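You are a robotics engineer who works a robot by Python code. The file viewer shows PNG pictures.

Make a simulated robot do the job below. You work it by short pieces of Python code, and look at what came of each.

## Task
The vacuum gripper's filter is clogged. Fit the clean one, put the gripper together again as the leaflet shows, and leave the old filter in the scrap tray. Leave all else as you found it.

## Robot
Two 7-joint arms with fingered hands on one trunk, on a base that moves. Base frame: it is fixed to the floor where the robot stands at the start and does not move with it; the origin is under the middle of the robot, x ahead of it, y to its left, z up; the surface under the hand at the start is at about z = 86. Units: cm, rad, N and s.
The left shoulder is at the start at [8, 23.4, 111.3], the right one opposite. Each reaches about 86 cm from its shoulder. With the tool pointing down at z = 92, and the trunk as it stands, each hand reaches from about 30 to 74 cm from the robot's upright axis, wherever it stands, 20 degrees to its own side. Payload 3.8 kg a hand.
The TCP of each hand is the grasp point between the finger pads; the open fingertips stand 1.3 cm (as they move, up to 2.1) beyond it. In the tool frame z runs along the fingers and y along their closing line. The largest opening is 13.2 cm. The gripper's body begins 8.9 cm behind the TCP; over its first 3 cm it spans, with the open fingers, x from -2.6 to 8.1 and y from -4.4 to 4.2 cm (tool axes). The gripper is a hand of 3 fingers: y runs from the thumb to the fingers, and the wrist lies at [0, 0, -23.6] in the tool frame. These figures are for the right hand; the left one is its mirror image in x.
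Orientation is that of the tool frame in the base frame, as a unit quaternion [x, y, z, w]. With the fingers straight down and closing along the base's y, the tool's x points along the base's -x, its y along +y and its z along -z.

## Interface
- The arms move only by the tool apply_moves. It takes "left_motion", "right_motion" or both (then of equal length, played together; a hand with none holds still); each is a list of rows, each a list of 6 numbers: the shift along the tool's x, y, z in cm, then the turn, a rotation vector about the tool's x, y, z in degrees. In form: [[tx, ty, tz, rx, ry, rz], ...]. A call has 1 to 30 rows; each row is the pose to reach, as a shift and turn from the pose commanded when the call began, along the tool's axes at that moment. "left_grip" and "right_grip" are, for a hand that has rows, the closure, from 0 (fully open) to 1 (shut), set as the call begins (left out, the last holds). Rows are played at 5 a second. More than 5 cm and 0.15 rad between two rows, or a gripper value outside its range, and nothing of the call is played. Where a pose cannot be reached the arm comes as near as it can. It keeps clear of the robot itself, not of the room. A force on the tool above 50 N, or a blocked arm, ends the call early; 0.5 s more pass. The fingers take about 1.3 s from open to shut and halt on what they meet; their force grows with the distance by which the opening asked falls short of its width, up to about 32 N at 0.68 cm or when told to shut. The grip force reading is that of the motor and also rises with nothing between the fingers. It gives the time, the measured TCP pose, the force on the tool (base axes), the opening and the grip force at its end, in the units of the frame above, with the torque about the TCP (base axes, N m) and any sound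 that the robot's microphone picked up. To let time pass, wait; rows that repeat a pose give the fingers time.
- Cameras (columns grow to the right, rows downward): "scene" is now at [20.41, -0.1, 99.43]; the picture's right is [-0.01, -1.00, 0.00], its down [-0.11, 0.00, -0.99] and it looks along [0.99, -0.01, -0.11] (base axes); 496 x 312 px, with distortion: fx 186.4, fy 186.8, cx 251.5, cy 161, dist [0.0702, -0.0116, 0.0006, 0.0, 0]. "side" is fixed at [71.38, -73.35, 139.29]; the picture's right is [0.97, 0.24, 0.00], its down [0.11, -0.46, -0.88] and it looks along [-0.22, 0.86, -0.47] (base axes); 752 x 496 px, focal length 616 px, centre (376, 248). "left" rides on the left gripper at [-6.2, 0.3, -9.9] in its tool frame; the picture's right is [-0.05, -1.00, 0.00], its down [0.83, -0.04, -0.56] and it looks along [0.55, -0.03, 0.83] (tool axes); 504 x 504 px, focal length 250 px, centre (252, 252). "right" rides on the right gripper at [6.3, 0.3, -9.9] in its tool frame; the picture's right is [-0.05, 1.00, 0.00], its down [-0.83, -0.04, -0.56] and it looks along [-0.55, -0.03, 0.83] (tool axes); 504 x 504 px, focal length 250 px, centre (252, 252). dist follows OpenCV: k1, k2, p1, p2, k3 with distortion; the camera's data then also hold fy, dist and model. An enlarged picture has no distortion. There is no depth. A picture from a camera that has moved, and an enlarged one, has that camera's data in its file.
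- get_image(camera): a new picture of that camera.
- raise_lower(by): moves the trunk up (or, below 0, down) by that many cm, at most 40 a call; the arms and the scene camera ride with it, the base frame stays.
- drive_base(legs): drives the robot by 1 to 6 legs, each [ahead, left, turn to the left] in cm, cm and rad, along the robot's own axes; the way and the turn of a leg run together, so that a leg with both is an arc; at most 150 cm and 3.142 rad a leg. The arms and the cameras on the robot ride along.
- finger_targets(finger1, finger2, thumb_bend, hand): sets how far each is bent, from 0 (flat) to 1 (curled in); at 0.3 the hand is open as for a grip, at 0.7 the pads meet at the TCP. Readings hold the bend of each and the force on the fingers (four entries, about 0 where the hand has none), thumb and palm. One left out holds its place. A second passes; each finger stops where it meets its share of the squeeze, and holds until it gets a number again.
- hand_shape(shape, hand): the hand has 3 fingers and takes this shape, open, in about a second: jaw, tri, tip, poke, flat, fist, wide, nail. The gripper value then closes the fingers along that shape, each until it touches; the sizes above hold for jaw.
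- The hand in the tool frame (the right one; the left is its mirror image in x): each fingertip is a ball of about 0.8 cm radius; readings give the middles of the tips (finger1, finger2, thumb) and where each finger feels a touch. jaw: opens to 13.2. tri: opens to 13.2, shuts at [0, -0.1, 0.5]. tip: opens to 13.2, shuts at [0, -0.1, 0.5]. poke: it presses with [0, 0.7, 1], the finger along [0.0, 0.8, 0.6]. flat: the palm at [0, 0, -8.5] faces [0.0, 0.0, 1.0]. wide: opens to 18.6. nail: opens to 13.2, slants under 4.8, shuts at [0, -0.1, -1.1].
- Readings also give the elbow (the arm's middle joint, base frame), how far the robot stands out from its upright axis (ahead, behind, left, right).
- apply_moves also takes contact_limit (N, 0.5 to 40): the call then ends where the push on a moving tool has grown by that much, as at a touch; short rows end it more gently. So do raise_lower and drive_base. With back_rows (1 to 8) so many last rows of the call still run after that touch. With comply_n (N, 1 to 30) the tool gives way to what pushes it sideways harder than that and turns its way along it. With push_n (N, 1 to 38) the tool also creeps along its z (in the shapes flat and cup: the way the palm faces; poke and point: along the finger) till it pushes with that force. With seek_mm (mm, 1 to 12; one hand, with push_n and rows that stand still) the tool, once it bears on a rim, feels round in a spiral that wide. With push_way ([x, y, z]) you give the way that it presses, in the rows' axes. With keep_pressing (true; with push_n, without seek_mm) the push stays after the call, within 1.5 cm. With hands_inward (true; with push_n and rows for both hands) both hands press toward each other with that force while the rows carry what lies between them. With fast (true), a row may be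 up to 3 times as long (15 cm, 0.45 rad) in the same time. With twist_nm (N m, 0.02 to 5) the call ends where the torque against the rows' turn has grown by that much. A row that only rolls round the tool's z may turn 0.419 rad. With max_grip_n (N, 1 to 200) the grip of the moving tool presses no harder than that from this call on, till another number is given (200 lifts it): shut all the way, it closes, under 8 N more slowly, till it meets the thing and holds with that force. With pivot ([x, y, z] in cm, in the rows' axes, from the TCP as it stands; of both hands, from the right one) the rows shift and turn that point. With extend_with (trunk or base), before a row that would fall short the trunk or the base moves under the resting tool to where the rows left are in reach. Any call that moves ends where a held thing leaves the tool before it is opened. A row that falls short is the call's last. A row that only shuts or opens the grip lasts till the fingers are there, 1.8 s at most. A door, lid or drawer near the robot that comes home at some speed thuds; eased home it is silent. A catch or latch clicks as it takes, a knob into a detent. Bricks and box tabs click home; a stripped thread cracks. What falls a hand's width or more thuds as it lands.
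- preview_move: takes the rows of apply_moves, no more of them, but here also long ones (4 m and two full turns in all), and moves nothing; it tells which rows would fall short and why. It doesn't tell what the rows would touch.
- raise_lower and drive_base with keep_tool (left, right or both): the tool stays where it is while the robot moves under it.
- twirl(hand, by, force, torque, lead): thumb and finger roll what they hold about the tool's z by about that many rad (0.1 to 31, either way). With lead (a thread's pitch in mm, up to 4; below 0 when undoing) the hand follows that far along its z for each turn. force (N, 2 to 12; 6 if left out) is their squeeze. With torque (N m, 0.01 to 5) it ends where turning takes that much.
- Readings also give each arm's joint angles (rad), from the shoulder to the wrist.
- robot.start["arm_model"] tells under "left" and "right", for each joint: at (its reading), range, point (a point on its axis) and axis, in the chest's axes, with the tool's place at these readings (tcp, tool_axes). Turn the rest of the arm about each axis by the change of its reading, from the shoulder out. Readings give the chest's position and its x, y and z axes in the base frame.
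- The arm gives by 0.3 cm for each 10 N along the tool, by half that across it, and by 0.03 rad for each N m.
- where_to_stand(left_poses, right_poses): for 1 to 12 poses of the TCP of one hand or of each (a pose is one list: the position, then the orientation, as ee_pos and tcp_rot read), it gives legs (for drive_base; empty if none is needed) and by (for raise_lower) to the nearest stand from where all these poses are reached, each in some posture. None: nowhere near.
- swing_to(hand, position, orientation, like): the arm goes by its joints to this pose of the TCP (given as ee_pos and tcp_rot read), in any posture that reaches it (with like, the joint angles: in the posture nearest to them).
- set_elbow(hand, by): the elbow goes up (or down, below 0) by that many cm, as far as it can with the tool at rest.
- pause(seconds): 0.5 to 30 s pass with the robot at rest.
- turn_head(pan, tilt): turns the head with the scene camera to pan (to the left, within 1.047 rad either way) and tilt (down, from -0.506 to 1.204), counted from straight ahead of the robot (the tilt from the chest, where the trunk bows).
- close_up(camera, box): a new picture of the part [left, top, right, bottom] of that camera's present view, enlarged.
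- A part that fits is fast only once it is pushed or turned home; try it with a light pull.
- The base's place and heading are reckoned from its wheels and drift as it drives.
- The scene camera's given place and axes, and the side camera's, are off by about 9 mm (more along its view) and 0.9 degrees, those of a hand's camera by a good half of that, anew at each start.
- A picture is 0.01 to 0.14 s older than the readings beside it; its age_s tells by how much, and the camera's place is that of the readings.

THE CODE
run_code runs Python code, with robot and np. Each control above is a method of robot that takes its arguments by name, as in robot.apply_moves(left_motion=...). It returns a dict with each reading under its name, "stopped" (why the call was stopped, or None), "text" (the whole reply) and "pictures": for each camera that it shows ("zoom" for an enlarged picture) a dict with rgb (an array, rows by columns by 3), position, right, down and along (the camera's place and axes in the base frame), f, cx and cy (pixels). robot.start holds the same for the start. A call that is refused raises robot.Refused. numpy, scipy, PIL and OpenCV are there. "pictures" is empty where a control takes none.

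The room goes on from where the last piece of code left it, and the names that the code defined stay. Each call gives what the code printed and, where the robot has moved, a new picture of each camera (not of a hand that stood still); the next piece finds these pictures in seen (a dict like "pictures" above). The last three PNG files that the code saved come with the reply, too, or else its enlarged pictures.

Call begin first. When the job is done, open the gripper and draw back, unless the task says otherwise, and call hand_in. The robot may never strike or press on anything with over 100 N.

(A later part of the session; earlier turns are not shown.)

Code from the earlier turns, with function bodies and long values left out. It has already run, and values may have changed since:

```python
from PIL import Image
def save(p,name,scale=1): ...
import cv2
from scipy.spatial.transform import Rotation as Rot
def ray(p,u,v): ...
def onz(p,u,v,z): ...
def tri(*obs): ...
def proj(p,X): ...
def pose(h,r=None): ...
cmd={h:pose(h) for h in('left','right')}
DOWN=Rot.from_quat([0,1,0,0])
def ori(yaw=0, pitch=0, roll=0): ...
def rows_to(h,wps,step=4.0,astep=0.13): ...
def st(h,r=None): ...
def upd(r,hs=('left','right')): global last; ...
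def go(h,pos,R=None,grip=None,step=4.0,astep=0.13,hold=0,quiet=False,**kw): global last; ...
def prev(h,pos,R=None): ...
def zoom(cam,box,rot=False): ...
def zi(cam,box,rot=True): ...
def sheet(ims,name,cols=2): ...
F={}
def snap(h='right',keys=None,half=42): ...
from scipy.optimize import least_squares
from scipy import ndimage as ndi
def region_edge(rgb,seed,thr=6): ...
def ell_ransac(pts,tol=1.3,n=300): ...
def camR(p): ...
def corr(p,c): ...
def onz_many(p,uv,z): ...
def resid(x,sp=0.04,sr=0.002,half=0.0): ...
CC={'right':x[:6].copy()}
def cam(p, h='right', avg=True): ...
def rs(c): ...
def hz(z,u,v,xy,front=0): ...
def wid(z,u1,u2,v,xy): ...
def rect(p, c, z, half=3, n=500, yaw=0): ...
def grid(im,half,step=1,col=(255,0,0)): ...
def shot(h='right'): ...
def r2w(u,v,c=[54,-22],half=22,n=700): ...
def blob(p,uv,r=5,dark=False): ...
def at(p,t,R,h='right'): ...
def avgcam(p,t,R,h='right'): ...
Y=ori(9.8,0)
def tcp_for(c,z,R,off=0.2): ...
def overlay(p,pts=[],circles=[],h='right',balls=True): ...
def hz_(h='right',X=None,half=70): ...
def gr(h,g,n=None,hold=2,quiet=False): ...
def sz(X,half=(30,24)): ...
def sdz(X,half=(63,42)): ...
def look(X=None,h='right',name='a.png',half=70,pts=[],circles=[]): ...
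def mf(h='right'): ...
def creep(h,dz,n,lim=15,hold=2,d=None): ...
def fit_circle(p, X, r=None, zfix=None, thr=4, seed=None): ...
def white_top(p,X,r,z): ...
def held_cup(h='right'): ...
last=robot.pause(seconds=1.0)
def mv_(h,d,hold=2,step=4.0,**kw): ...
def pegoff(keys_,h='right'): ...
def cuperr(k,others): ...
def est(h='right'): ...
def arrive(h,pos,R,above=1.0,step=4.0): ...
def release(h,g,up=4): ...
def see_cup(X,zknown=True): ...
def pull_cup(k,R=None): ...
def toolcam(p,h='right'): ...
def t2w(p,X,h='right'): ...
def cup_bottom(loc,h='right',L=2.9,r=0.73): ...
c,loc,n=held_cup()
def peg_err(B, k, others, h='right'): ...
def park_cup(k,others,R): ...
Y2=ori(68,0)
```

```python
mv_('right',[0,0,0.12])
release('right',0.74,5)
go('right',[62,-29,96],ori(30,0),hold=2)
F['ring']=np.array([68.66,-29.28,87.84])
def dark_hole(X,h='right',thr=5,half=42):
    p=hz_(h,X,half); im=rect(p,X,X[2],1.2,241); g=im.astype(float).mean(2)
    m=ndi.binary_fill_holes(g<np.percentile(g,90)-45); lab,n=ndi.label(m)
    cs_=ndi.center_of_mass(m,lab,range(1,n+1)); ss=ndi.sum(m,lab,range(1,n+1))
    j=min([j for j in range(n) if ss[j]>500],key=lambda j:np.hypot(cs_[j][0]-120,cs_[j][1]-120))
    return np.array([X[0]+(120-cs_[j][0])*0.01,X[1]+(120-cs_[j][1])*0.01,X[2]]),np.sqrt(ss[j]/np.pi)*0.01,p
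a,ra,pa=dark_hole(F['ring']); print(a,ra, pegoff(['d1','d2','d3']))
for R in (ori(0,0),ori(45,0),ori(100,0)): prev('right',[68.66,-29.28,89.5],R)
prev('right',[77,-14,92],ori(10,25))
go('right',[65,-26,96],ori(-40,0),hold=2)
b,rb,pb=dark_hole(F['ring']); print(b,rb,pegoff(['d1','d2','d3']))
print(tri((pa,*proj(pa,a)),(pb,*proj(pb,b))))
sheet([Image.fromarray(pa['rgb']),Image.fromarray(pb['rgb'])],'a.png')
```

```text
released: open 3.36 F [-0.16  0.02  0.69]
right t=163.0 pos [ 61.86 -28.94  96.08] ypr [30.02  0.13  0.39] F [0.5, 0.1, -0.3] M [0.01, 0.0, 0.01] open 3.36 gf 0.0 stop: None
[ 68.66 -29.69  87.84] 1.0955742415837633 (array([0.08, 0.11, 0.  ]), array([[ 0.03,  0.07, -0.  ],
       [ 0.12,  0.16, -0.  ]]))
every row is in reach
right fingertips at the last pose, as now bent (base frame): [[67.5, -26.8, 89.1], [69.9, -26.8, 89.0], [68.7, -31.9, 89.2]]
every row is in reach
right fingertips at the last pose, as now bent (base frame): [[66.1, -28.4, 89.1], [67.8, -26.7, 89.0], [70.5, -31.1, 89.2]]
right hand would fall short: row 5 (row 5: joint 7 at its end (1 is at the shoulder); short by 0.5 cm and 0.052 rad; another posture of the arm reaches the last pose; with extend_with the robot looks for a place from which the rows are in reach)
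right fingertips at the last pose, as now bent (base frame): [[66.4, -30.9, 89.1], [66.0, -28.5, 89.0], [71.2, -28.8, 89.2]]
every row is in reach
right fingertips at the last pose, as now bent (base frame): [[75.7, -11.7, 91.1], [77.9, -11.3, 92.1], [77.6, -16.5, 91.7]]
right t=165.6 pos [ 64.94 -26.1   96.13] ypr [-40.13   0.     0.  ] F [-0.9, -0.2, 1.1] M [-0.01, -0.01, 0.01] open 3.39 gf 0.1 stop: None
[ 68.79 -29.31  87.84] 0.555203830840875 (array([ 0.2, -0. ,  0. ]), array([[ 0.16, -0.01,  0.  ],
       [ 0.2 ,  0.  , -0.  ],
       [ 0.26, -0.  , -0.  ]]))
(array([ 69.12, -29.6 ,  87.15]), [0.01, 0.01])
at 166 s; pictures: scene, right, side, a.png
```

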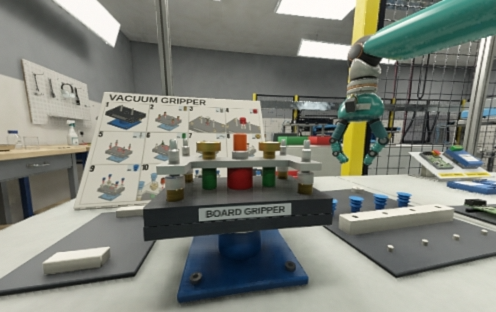

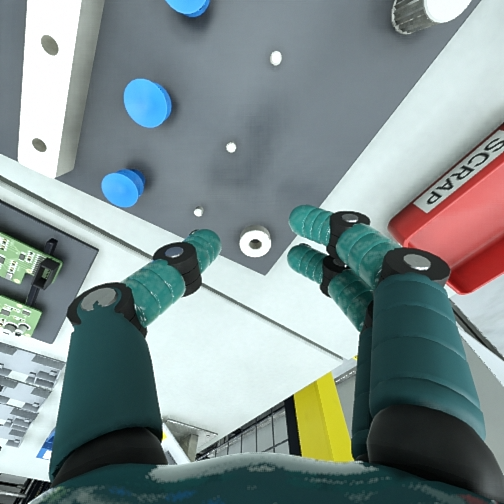

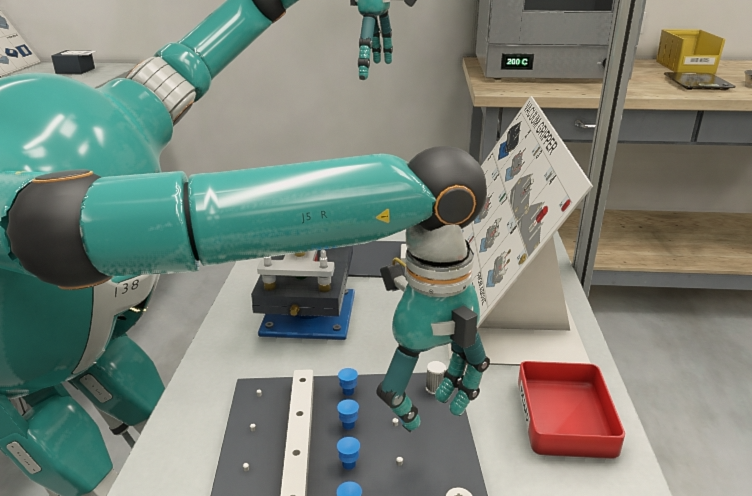

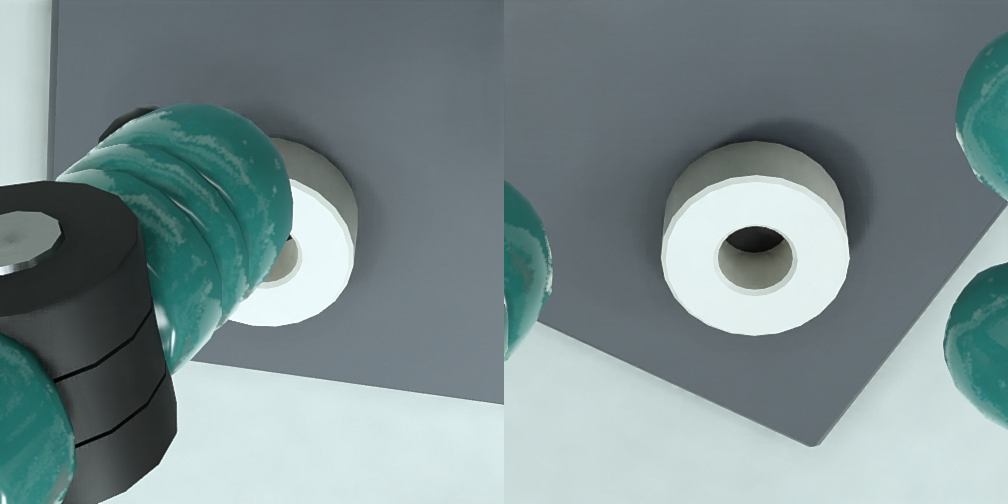

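```python
F['ring']=np.array([68.62,-29.3,87.82])
YX=ori(99.8,0)
go('right',[58,-22,107],ori(0,0),quiet=True)
go('right',[*F['sens'][:2],108],YX,grip=0.76,quiet=True)
arrive('right',tcp_for(F['sens'],104.5,YX,0.27),YX)
def see_sens(X,**kw):
    p=hz_('right',X,42); return fit_circle(p,X,**kw)
c,r,n=see_sens(F['sens'],r=0.49,zfix=F['sens'][2]); print(c,r,n)
e=tcp_for(c,0,YX,0.27)-est(); print(e[:2])
mv_('right',[e[0]*0.6,e[1]*0.6,101.35-104.5],step=0.8,hold=2); st('right')
look();
```

```text
[ 41.87   1.13 101.79] 0.492136572989806 90
[-0.08  0.08]
right t=173.1 pos [ 42.11   1.17 101.53] ypr [99.82 -0.13 -0.34] F [-0.5, 0.5, 0.3] M [-0.02, 0.0, -0.02] open 3.23 gf 0.0 stop: None
at 173 s; pictures: scene, right, side, a.png
```

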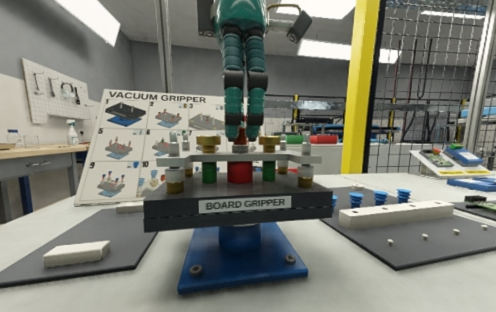

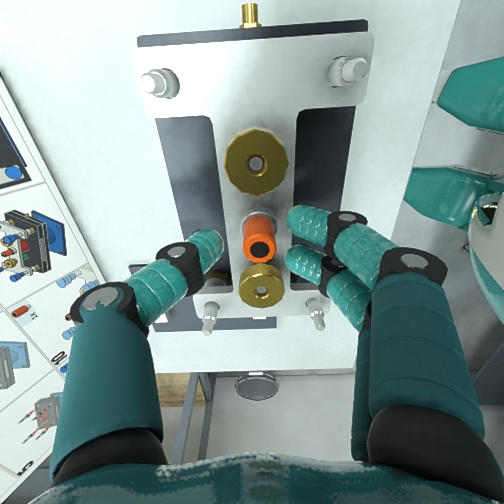

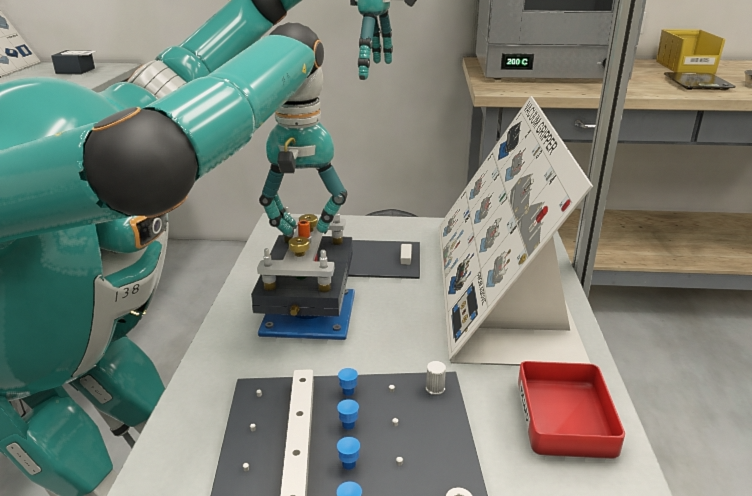

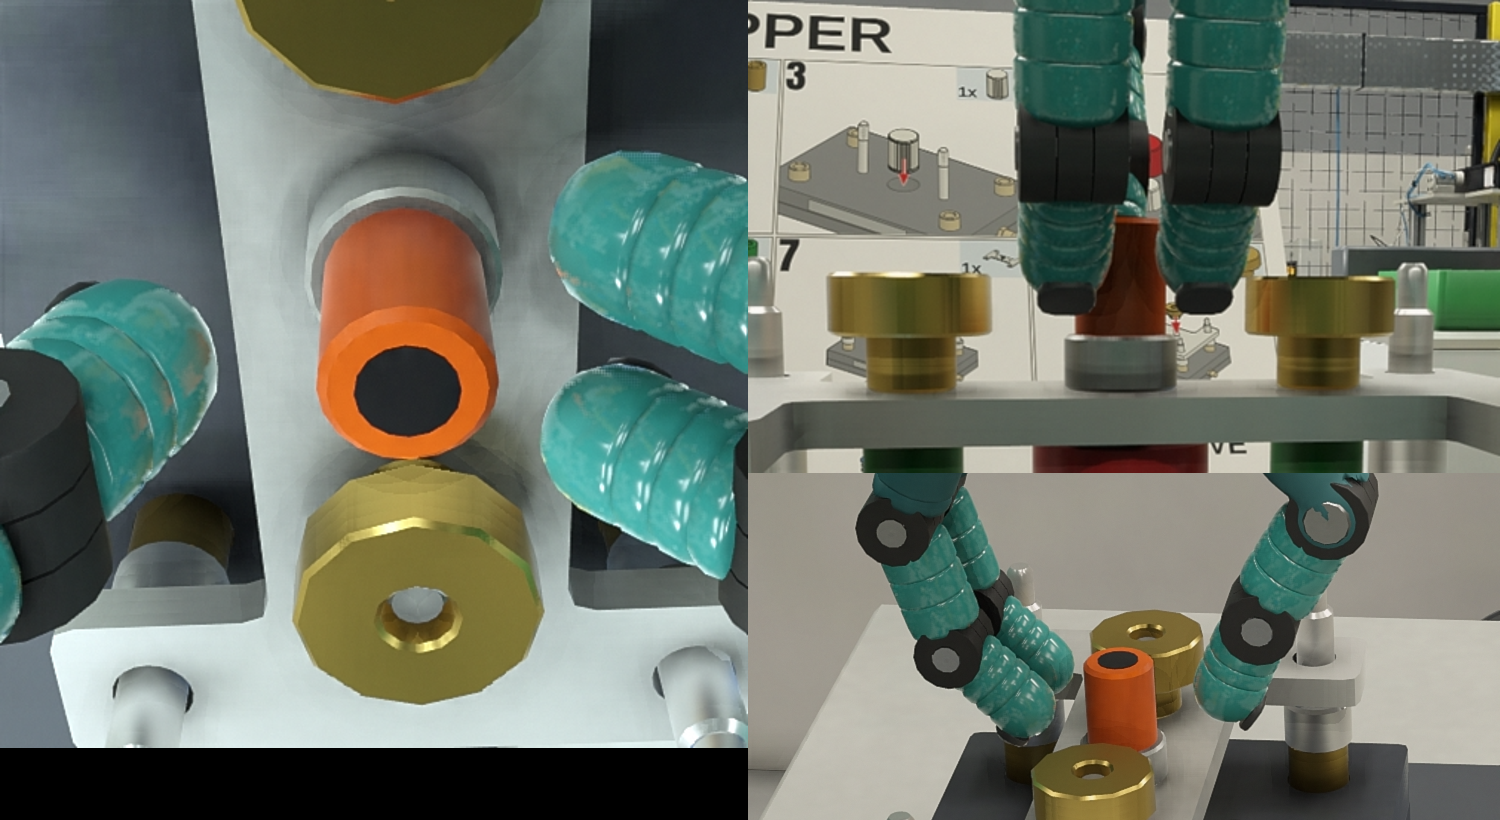

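```python
gr('right',1.0,12,hold=6)
creep('right',0.25,8,lim=14)
look();
```

```text
right t=175.8 pos [ 42.11   1.18 101.52] ypr [99.82 -0.15 -0.18] F [0.0, 0.5, 0.6] M [-0.04, 0.01, 0.01] open 0.67 gf 9.9 stop: None
   tips [[1.26, 1.17, 0.57], [-1.19, 1.05, 0.49], [0.01, -1.25, 0.38]] [3.7, 4.5, 0.2, 0.0, 9.0, 0.0]
  z cmd 101.60 [ 42.12   1.18 101.55] F [-0.23  0.16 -3.38] op 0.68 gf 11.7  
  z cmd 101.85 [ 42.18   1.22 102.  ] F [ 0.08 -0.46  0.26] op 0.7 gf 12.5  ['heard: pop']
  z cmd 102.10 [ 42.18   1.14 102.07] F [-0.45  0.16  0.01] op 0.7 gf 12.2  
  z cmd 102.35 [ 42.12   1.18 102.48] F [-0.47 -0.03  0.18] op 0.7 gf 12.0  
  z cmd 102.60 [ 42.11   1.28 102.73] F [ 0.25 -0.22 -0.13] op 0.71 gf 11.6  
  z cmd 102.85 [ 42.25   1.39 103.06] F [-0.19 -0.12 -0.46] op 0.71 gf 11.9  
  z cmd 103.10 [ 42.17   1.15 103.24] F [-0.1   0.25 -0.38] op 0.71 gf 12.3  
  z cmd 103.35 [ 42.17   1.16 103.55] F [-0.28  0.64 -0.4 ] op 0.71 gf 12.2
at 181 s; pictures: scene, right, side, a.png
```

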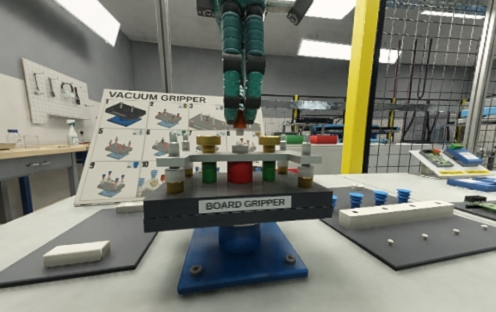

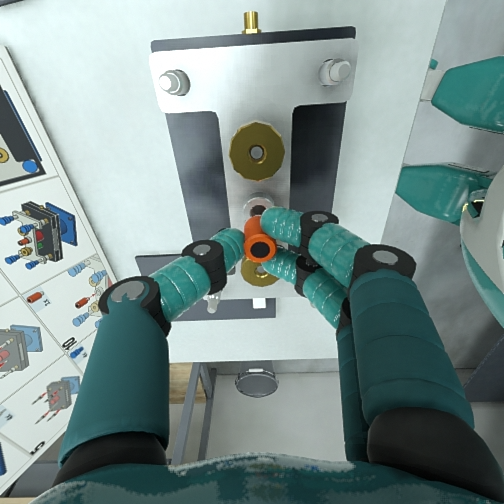

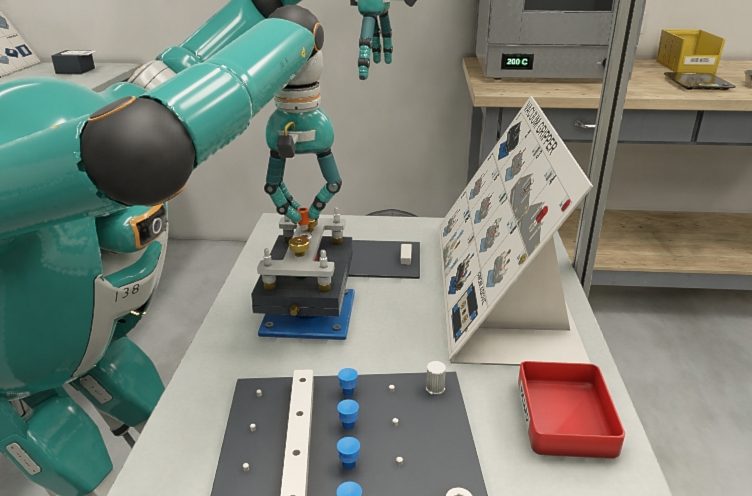

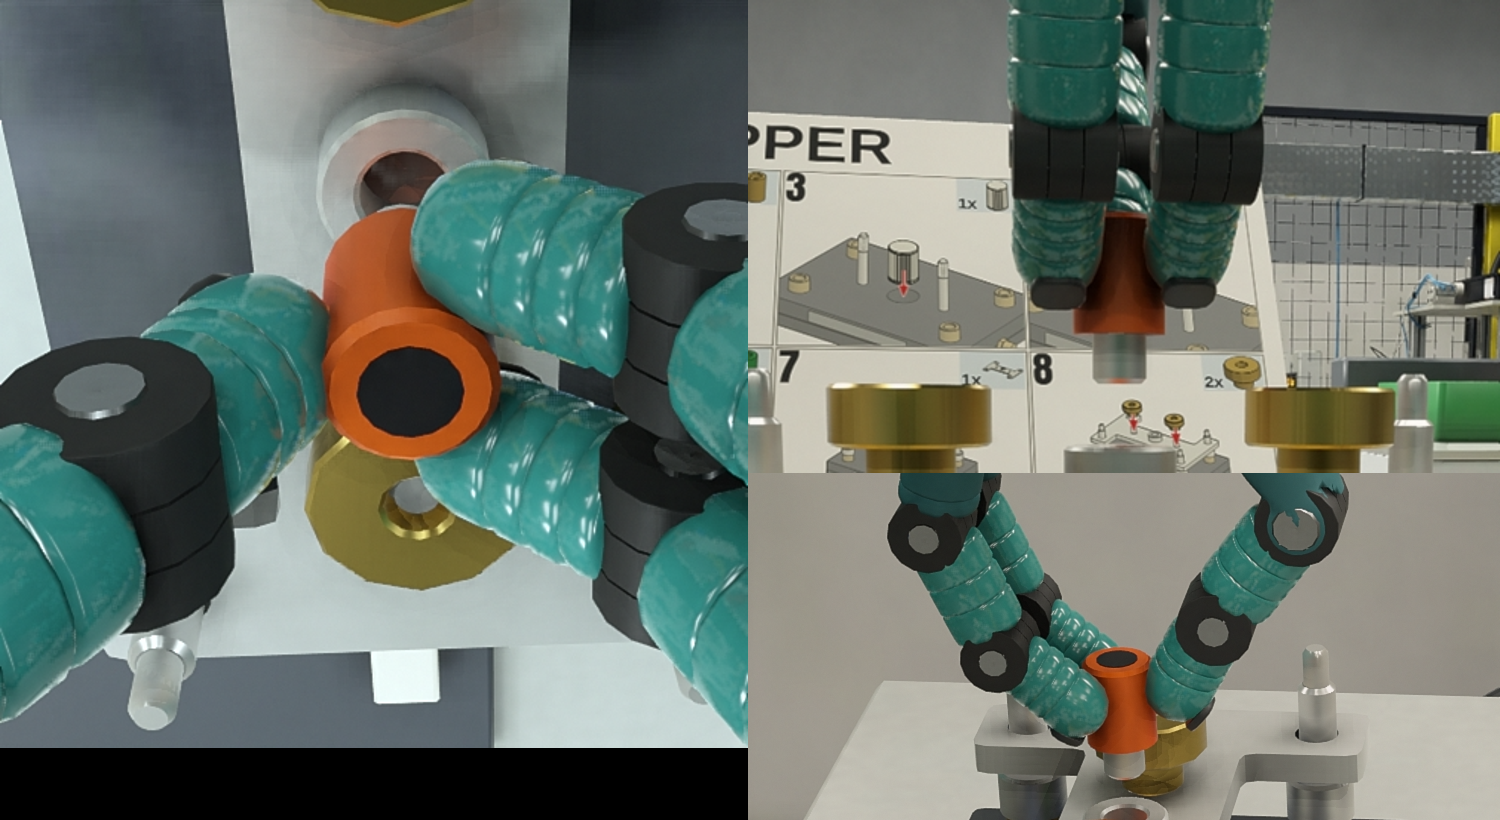

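```python
def held_disc(r,X0,h='right',zfix=None):
    t,R=pose(h); p=hz_(h,t+R.apply(X0),42); q=toolcam(p,h)
    return fit_circle(q,np.array(X0,float),r=r,zfix=zfix)
loc,_,n=held_disc(0.491,[0,0.3,-0.35]); print(loc,n)
Bs=loc+[0,0,3.0]
mv_('right',[0,0,4],hold=0)
R=ori(-20,0); tgt=F['ring']-R.apply(Bs)
go('right',[60,-22,106],ori(20,0),quiet=True)
go('right',[tgt[0],tgt[1],98],R,quiet=True)
arrive('right',tgt+[0,0,3.5],R)
def hole_err(B,X,h='right'):
    a,ra,p=dark_hole(X,h); e=t2w(p,B,h)-a; print('  err',e,'r',round(ra,2),a); return e
e=hole_err(Bs,F['ring']); print(pegoff(['d1','d2','d3']))
look(F['ring']);
```

```text
[-0.03  0.33 -0.29] 90
  err [-0.16 -0.15  3.83] r 0.57 [ 68.78 -29.21  87.82]
(array([0.2 , 0.13, 0.  ]), array([[ 0.18,  0.13, -0.  ],
       [ 0.21,  0.14, -0.  ]]))
at 188 s; pictures: scene, right, side, a.png
```

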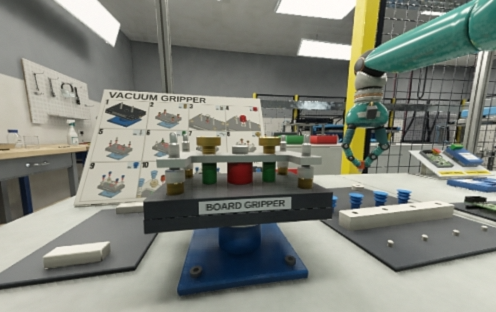

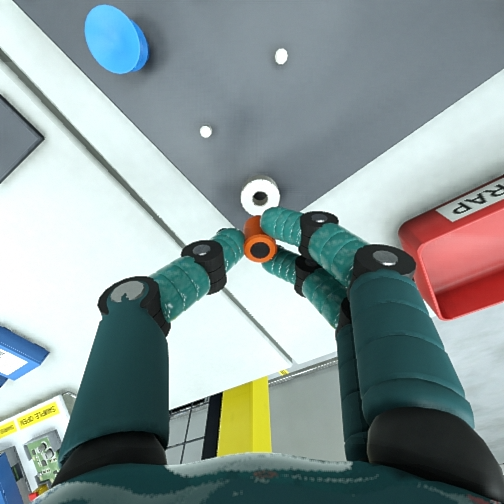

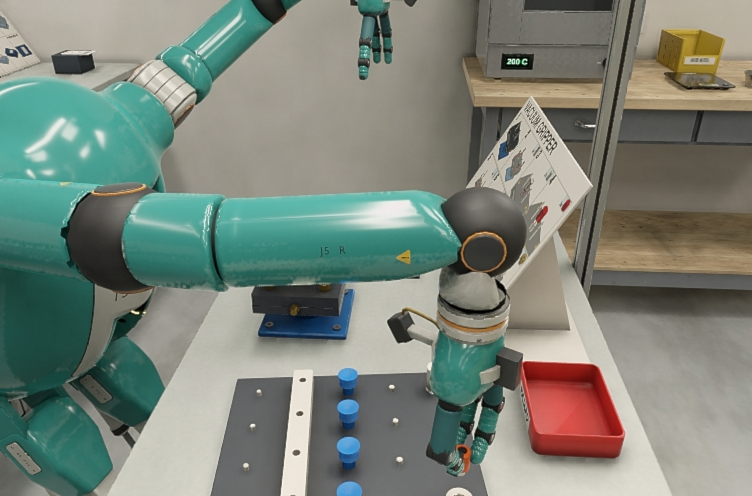

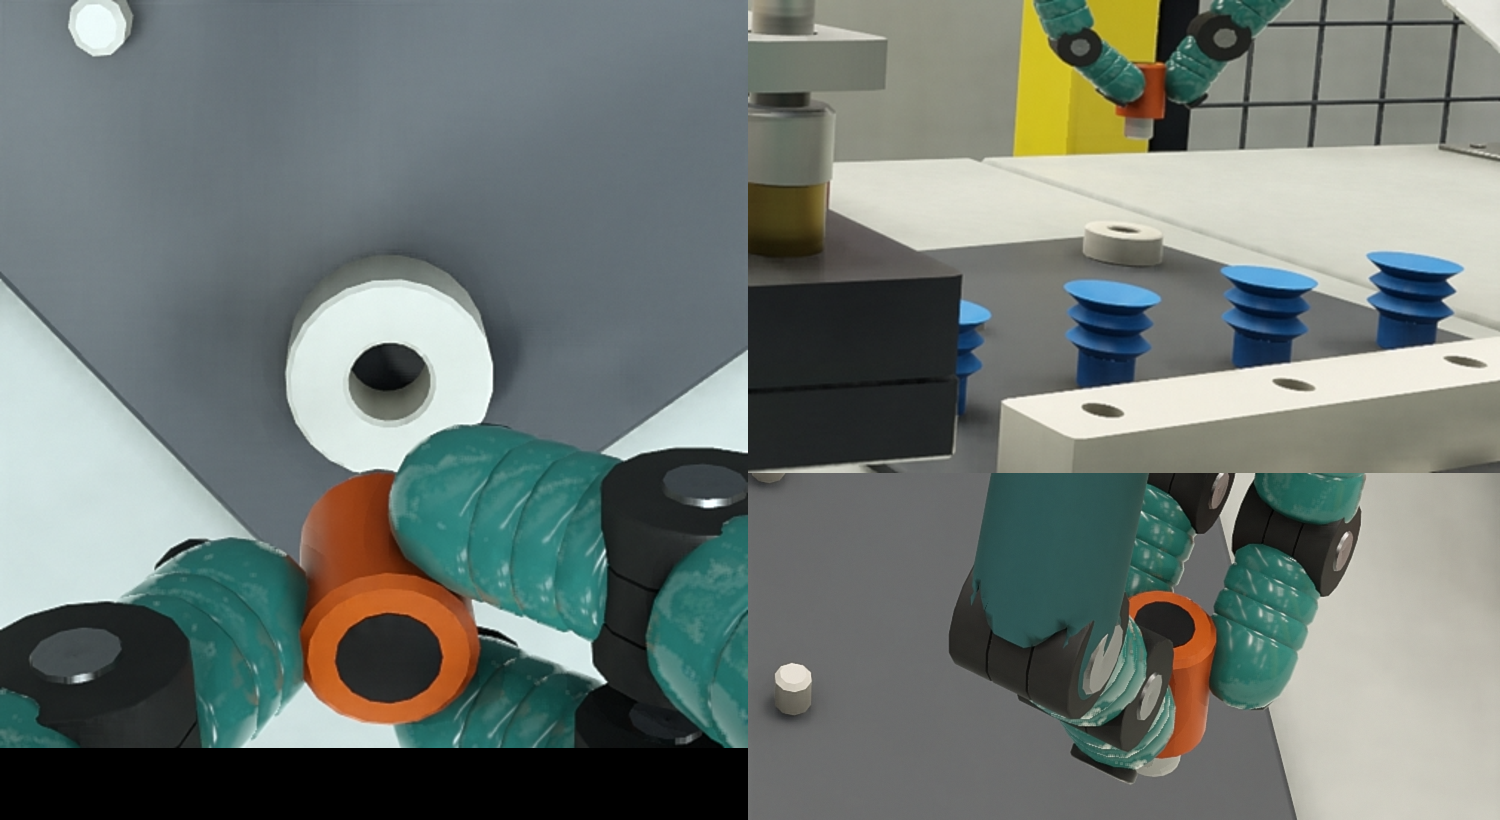

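```python
F['ring']=np.array([68.585,-29.335,87.82])
oth=['d1','d2','d3']
mv_('right',[0.14,0.13,-2.0])
e=peg_err(Bs,'ring',oth); mv_('right',[-e[0]*0.8,-e[1]*0.8,0.8-e[2]])
e=peg_err(Bs,'ring',oth); mv_('right',[-e[0]*0.7,-e[1]*0.7,0.3-e[2]])
e=peg_err(Bs,'ring',oth); mv_('right',[-e[0]*0.6,-e[1]*0.6,0.1-e[2]])
creep('right',-0.15,10,lim=3)
e=peg_err(Bs,'ring',oth)
look(F['ring']+[0,0,1]);
```

```text
err [-0.01  0.04  1.75] 2 spread [0.01 0.03]
  err [ 0.03 -0.12  0.7 ] 2 spread [0.   0.04]
  err [-0.04  0.07  0.35] 2 spread [0.   0.03]
  z cmd 90.28 [ 68.62 -29.46  90.49] F [-0.09 -0.2   0.16] op 0.69 gf 9.6  
  z cmd 90.13 [ 68.71 -29.53  90.2 ] F [ 0.18 -0.01 -0.16] op 0.69 gf 10.4  
  z cmd 89.98 [ 68.57 -29.42  90.17] F [ 0.21  0.08 -0.13] op 0.69 gf 9.4  
  z cmd 89.83 [ 68.72 -29.43  89.91] F [-0.41 -0.11 -0.03] op 0.69 gf 10.2  
  z cmd 89.68 [ 68.61 -29.36  89.84] F [-0.04  0.42 -0.21] op 0.69 gf 10.4  
  z cmd 89.53 [ 68.61 -29.5   89.61] F [ 0.24 -0.32  0.16] op 0.69 gf 9.6  
  z cmd 89.38 [ 68.6  -29.5   89.56] F [-0.29 -1.    3.32] op 0.7 gf 11.5  
  err [-0.03  0.1  -0.93] 2 spread [0. 0.]
at 196 s; pictures: scene, right, side, a.png
```

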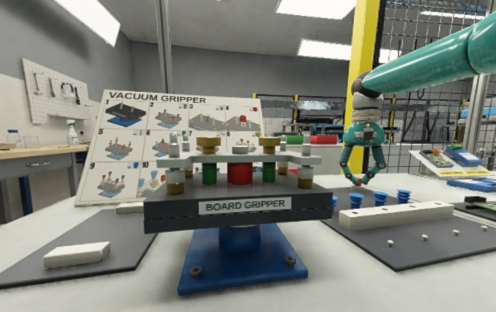

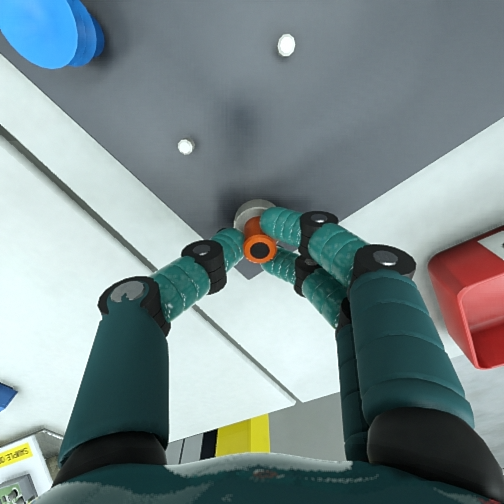

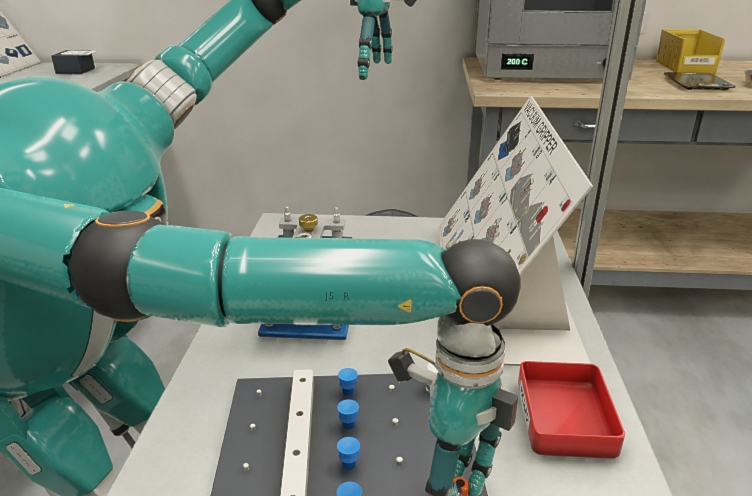

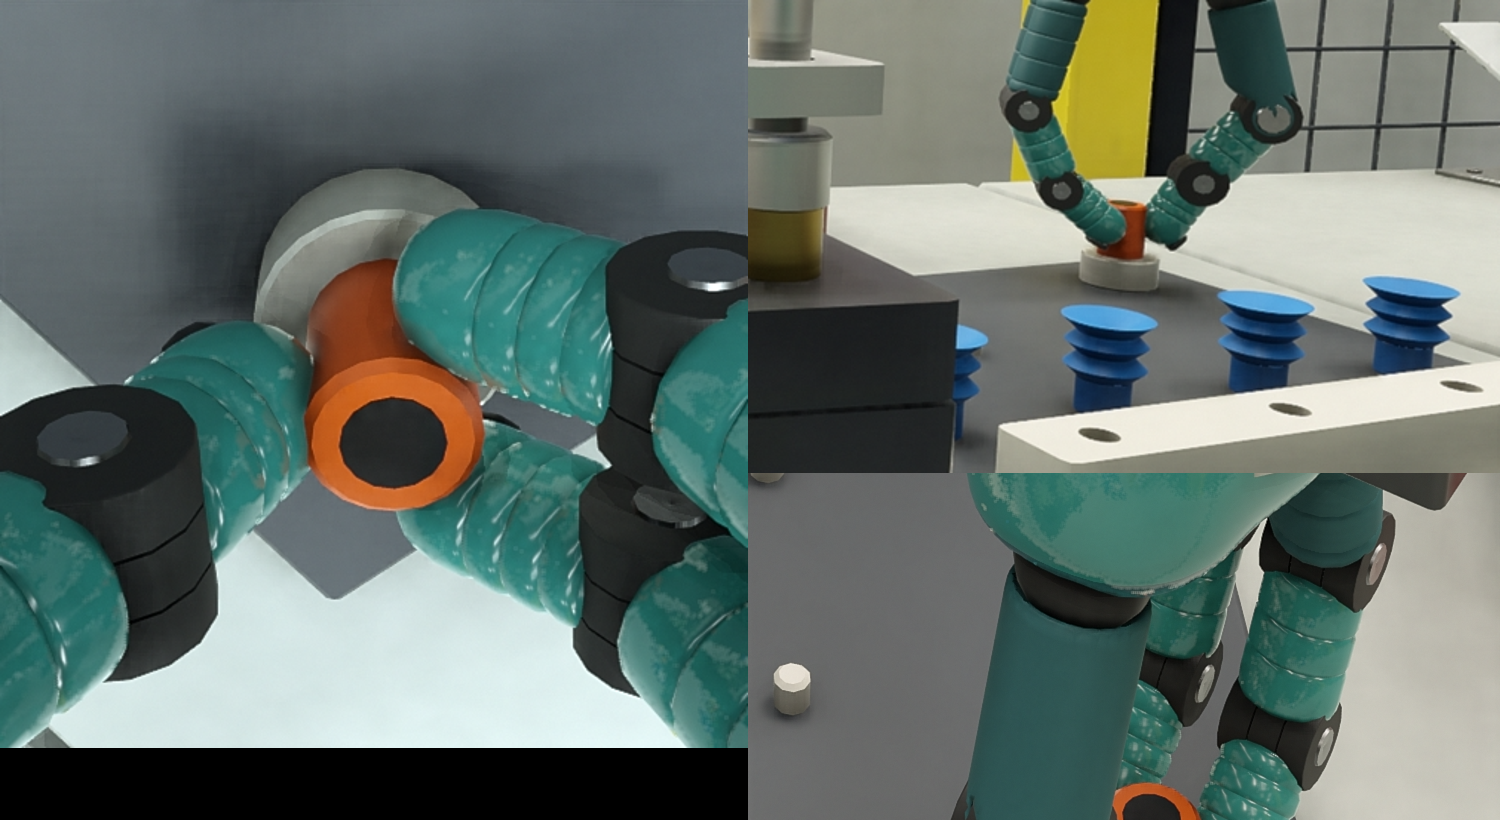

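```python
mv_('right',[0,-0.03,0.1])
release('right',0.76,5)
ctr=np.mean([F[k] for k in ('cFR','cFL','cBR','cBL')],0); A=np.arctan2(*((F['cBR']+F['cBL']-F['cFR']-F['cFL'])[[1,0]]));A2=np.arctan2(*((F['cFL']+F['cBL']-F['cFR']-F['cBR'])[[1,0]]))-np.pi/2
print(ctr,np.degrees([A,A2])); A=0.25*A+0.75*A2
ex=np.array([np.cos(A),np.sin(A),0]);ey=np.array([-np.sin(A),np.cos(A),0])
F['nR']=np.r_[ctr[:2],100.75]-3.75*ey;F['nL']=np.r_[ctr[:2],100.75]+3.75*ey
go('right',[58,-20,107],ori(10,0),quiet=True)
R=ori(70,0)
go('right',[*F['nR'][:2],107],R,grip=0.72,quiet=True)
arrive('right',tcp_for(F['nR'],103.5,R,0.15),R)
def nut_fit(X,h='right',zfix=True,r0=1.3):
    # outline of the nut's top face, from a rectified view
    p=hz_(h,X,50); im=rect(p,X,X[2],2,401); return p,im
p,im=nut_fit(F['nR'])
im=grid(im,2,0.5); cv2.circle(im,(200,200),130,(0,0,255),1,cv2.LINE_AA); cv2.circle(im,(200,200),42,(0,0,255),1,cv2.LINE_AA)
sheet([Image.fromarray(im).resize((700,700)),Image.fromarray(p['rgb']).resize((700,700))],'a.png')
print(est(),cmd['right'][0])
```

```text
released: open 3.09 F [0.2  0.1  0.42]
[ 41.88   1.15 102.99] [9.86 9.88]
[ 42.75  -2.78 103.68] [ 42.67  -2.59 103.5 ]
at 205 s; pictures: scene, right, side, a.png
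```

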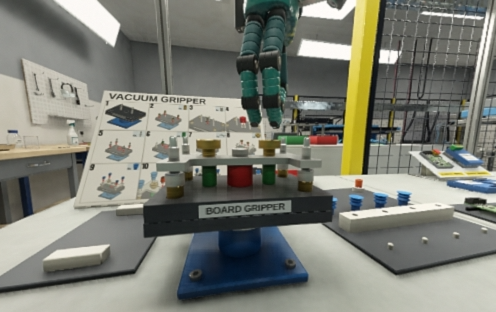

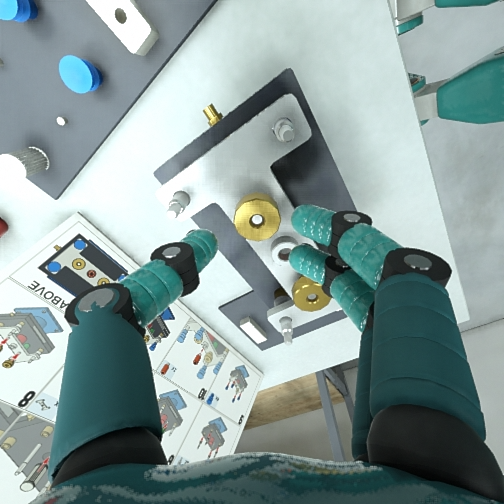

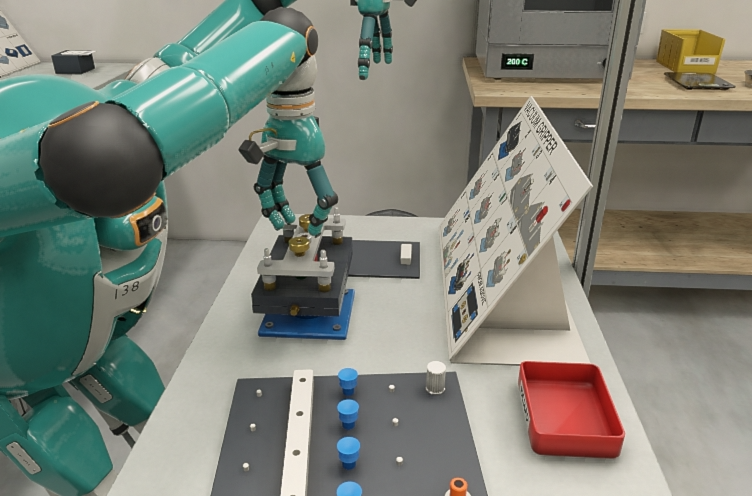

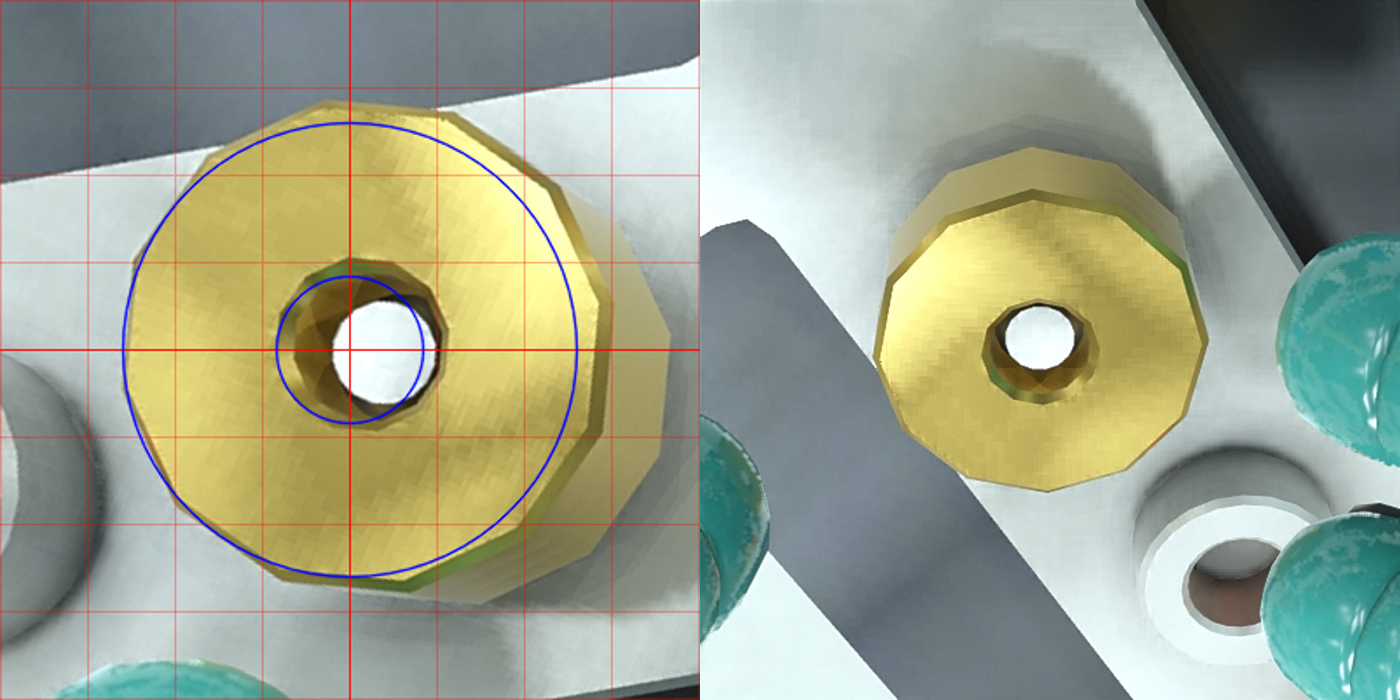

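```python
R=ori(75,0)
go('right',tcp_for(F['nR']+[-0.02,0.05,0],100.72,R,0.15),R,step=0.7,hold=2)
gr('right',1.0,25,hold=6); print(mf())
def turn(h,deg,piv,dz=0,astep=12,hold=1,**kw):
    # turn about the vertical through tool point piv; deg>0 is counter-clockwise from above
    global last
    p0,R0=cmd[h]; c=p0+R0.apply(piv); n=int(np.ceil(abs(deg)/astep)); rows=[]
    for i in range(1,n+1):
        Q=Rot.from_rotvec(R0.apply([0,0,-1])*np.radians(deg*i/n)); R=Q*R0; p=c-R.apply(piv)+np.array([0,0,dz*i/n])
        rows.append([float(v) for v in list(R0.inv().apply(p-p0))+[0,0,-deg*i/n]])
    r=robot.apply_moves(**{h+'_motion':rows+[rows[-1]]*hold},**kw); last=r
    cmd[h]=pose(h) if r['stopped'] else (p,R)
    return r
def yaw(h='right'): return (pose(h)[1]*DOWN.inv()).as_euler('ZYX',degrees=True)[0]
def heard(): return [l for l in last['text'].split('\n') if l.startswith('heard')]
PV=[0,0.15,0]
for i in range(6):
    turn('right',2.5,PV,hold=2); print('yaw %.1f'%yaw(),'F',mf(),'M',last['right_moment'],last['right_opening'],heard())
look();
```

```text
right t=206.6 pos [ 42.61  -2.7  100.73] ypr [75.05 -0.02 -0.16] F [0.6, 0.5, 0.5] M [0.02, 0.04, 0.03] open 3.6 gf 0.1 stop: None
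right t=209.0 pos [ 42.65  -2.7  100.7 ] ypr [75.05 -0.02 -0.16] F [1.0, -0.1, -0.5] M [-0.03, -0.02, 0.03] open 1.82 gf 17.6 stop: None
   tips [[1.19, 1.74, 0.58], [-1.23, 1.57, 0.47], [-0.06, -1.86, 0.4]] [7.4, 8.1, 0.0, 0.0, 16.0, 0.0]
[0.2  0.05 0.05]
yaw 77.2 F [ 0.   -2.13  1.28] M [-0.01, -0.01, -0.04] 1.86 []
yaw 79.6 F [-0.92 -2.47 -0.27] M [0.01, 0.03, -0.1] 1.87 []
yaw 82.1 F [-0.42 -3.38  0.12] M [0.0, 0.0, -0.09] 1.87 []
yaw 84.6 F [-0.34 -2.54 -0.18] M [0.03, 0.02, -0.09] 1.87 []
yaw 87.4 F [-0.47 -2.67 -0.22] M [-0.02, 0.0, -0.07] 1.87 []
yaw 89.7 F [-0.62 -3.26  0.18] M [0.0, 0.03, -0.08] 1.87 []
at 214 s; pictures: scene, right, side, a.png
```

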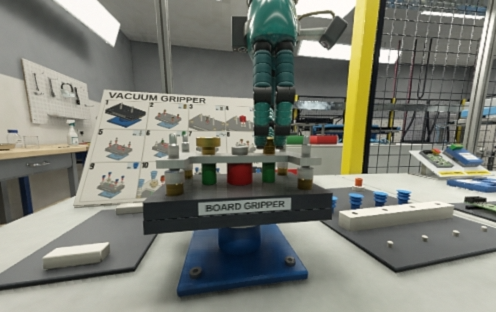

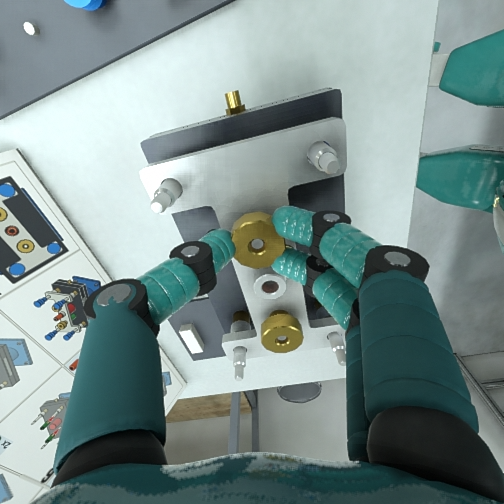

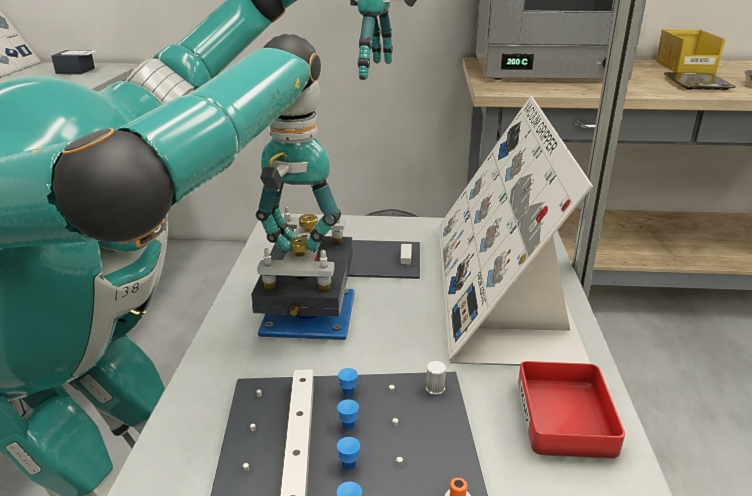

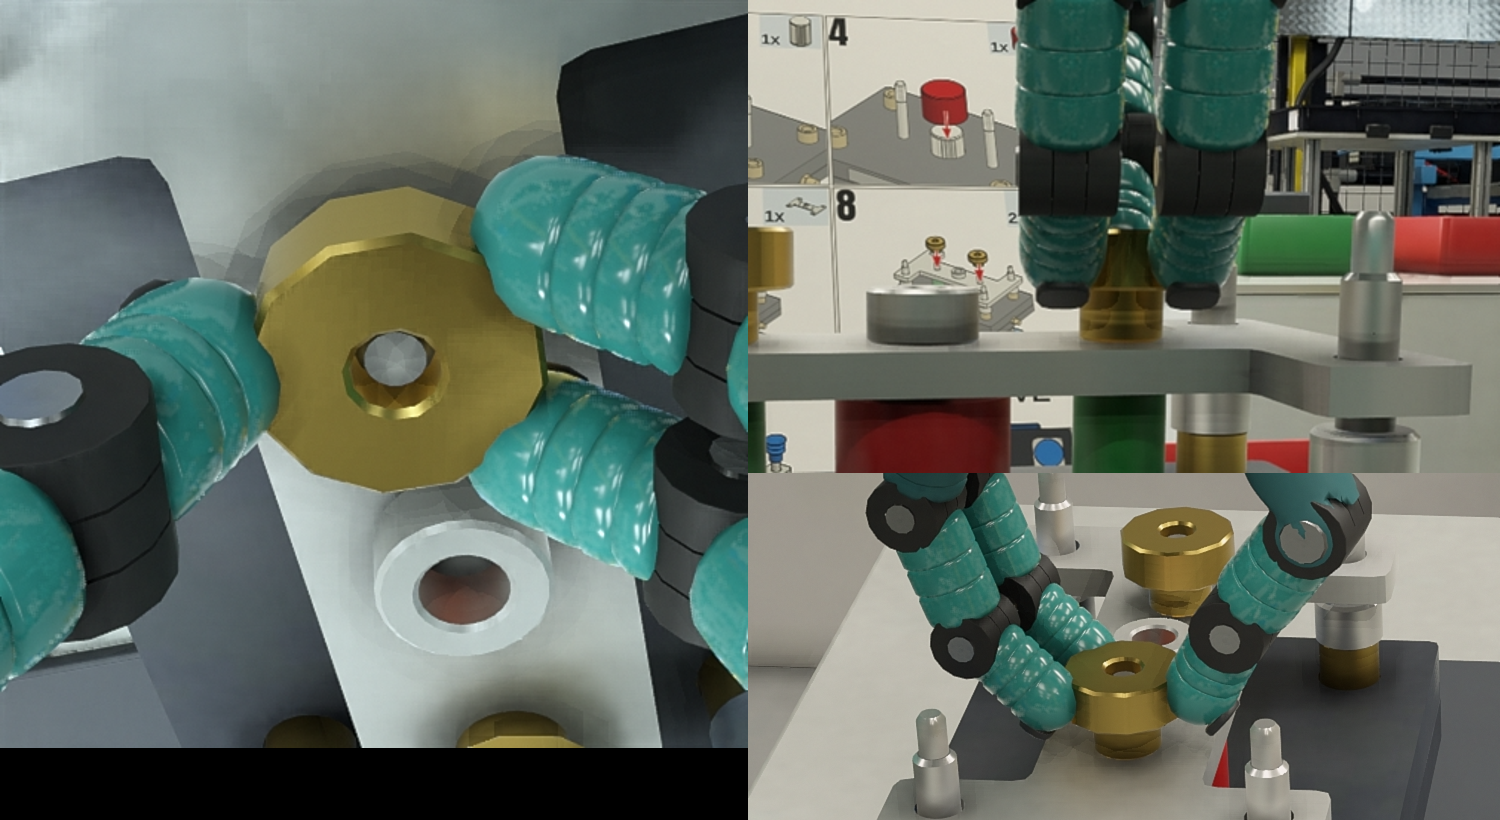

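```python
for i in range(6):
    turn('right',10,PV,hold=2); print('yaw %.1f'%yaw(),'F',mf(),'M',last['right_moment'],last['right_opening'],heard(),last['right_joint angles'][6])
look();
```

```text
yaw 99.8 F [-0.42 -2.3   0.26] M [0.0, 0.01, -0.07] 1.87 [] -1.799
yaw 109.5 F [-1.44 -1.69  0.27] M [0.03, 0.02, -0.03] 1.87 [] -1.97
yaw 119.8 F [-1.24 -1.78 -2.85] M [-0.02, 0.02, -0.04] 1.87 [] -2.142
yaw 129.8 F [-1.23 -2.76 -1.27] M [-0.04, 0.02, -0.04] 1.87 [] -2.314
yaw 139.8 F [-1.45 -2.71 -2.2 ] M [-0.06, 0.04, -0.05] 1.87 [] -2.482
yaw 150.1 F [-1.32 -3.01 -2.63] M [-0.05, 0.03, -0.02] 1.87 [] -2.656
at 218 s; pictures: scene, right, side, a.png
```

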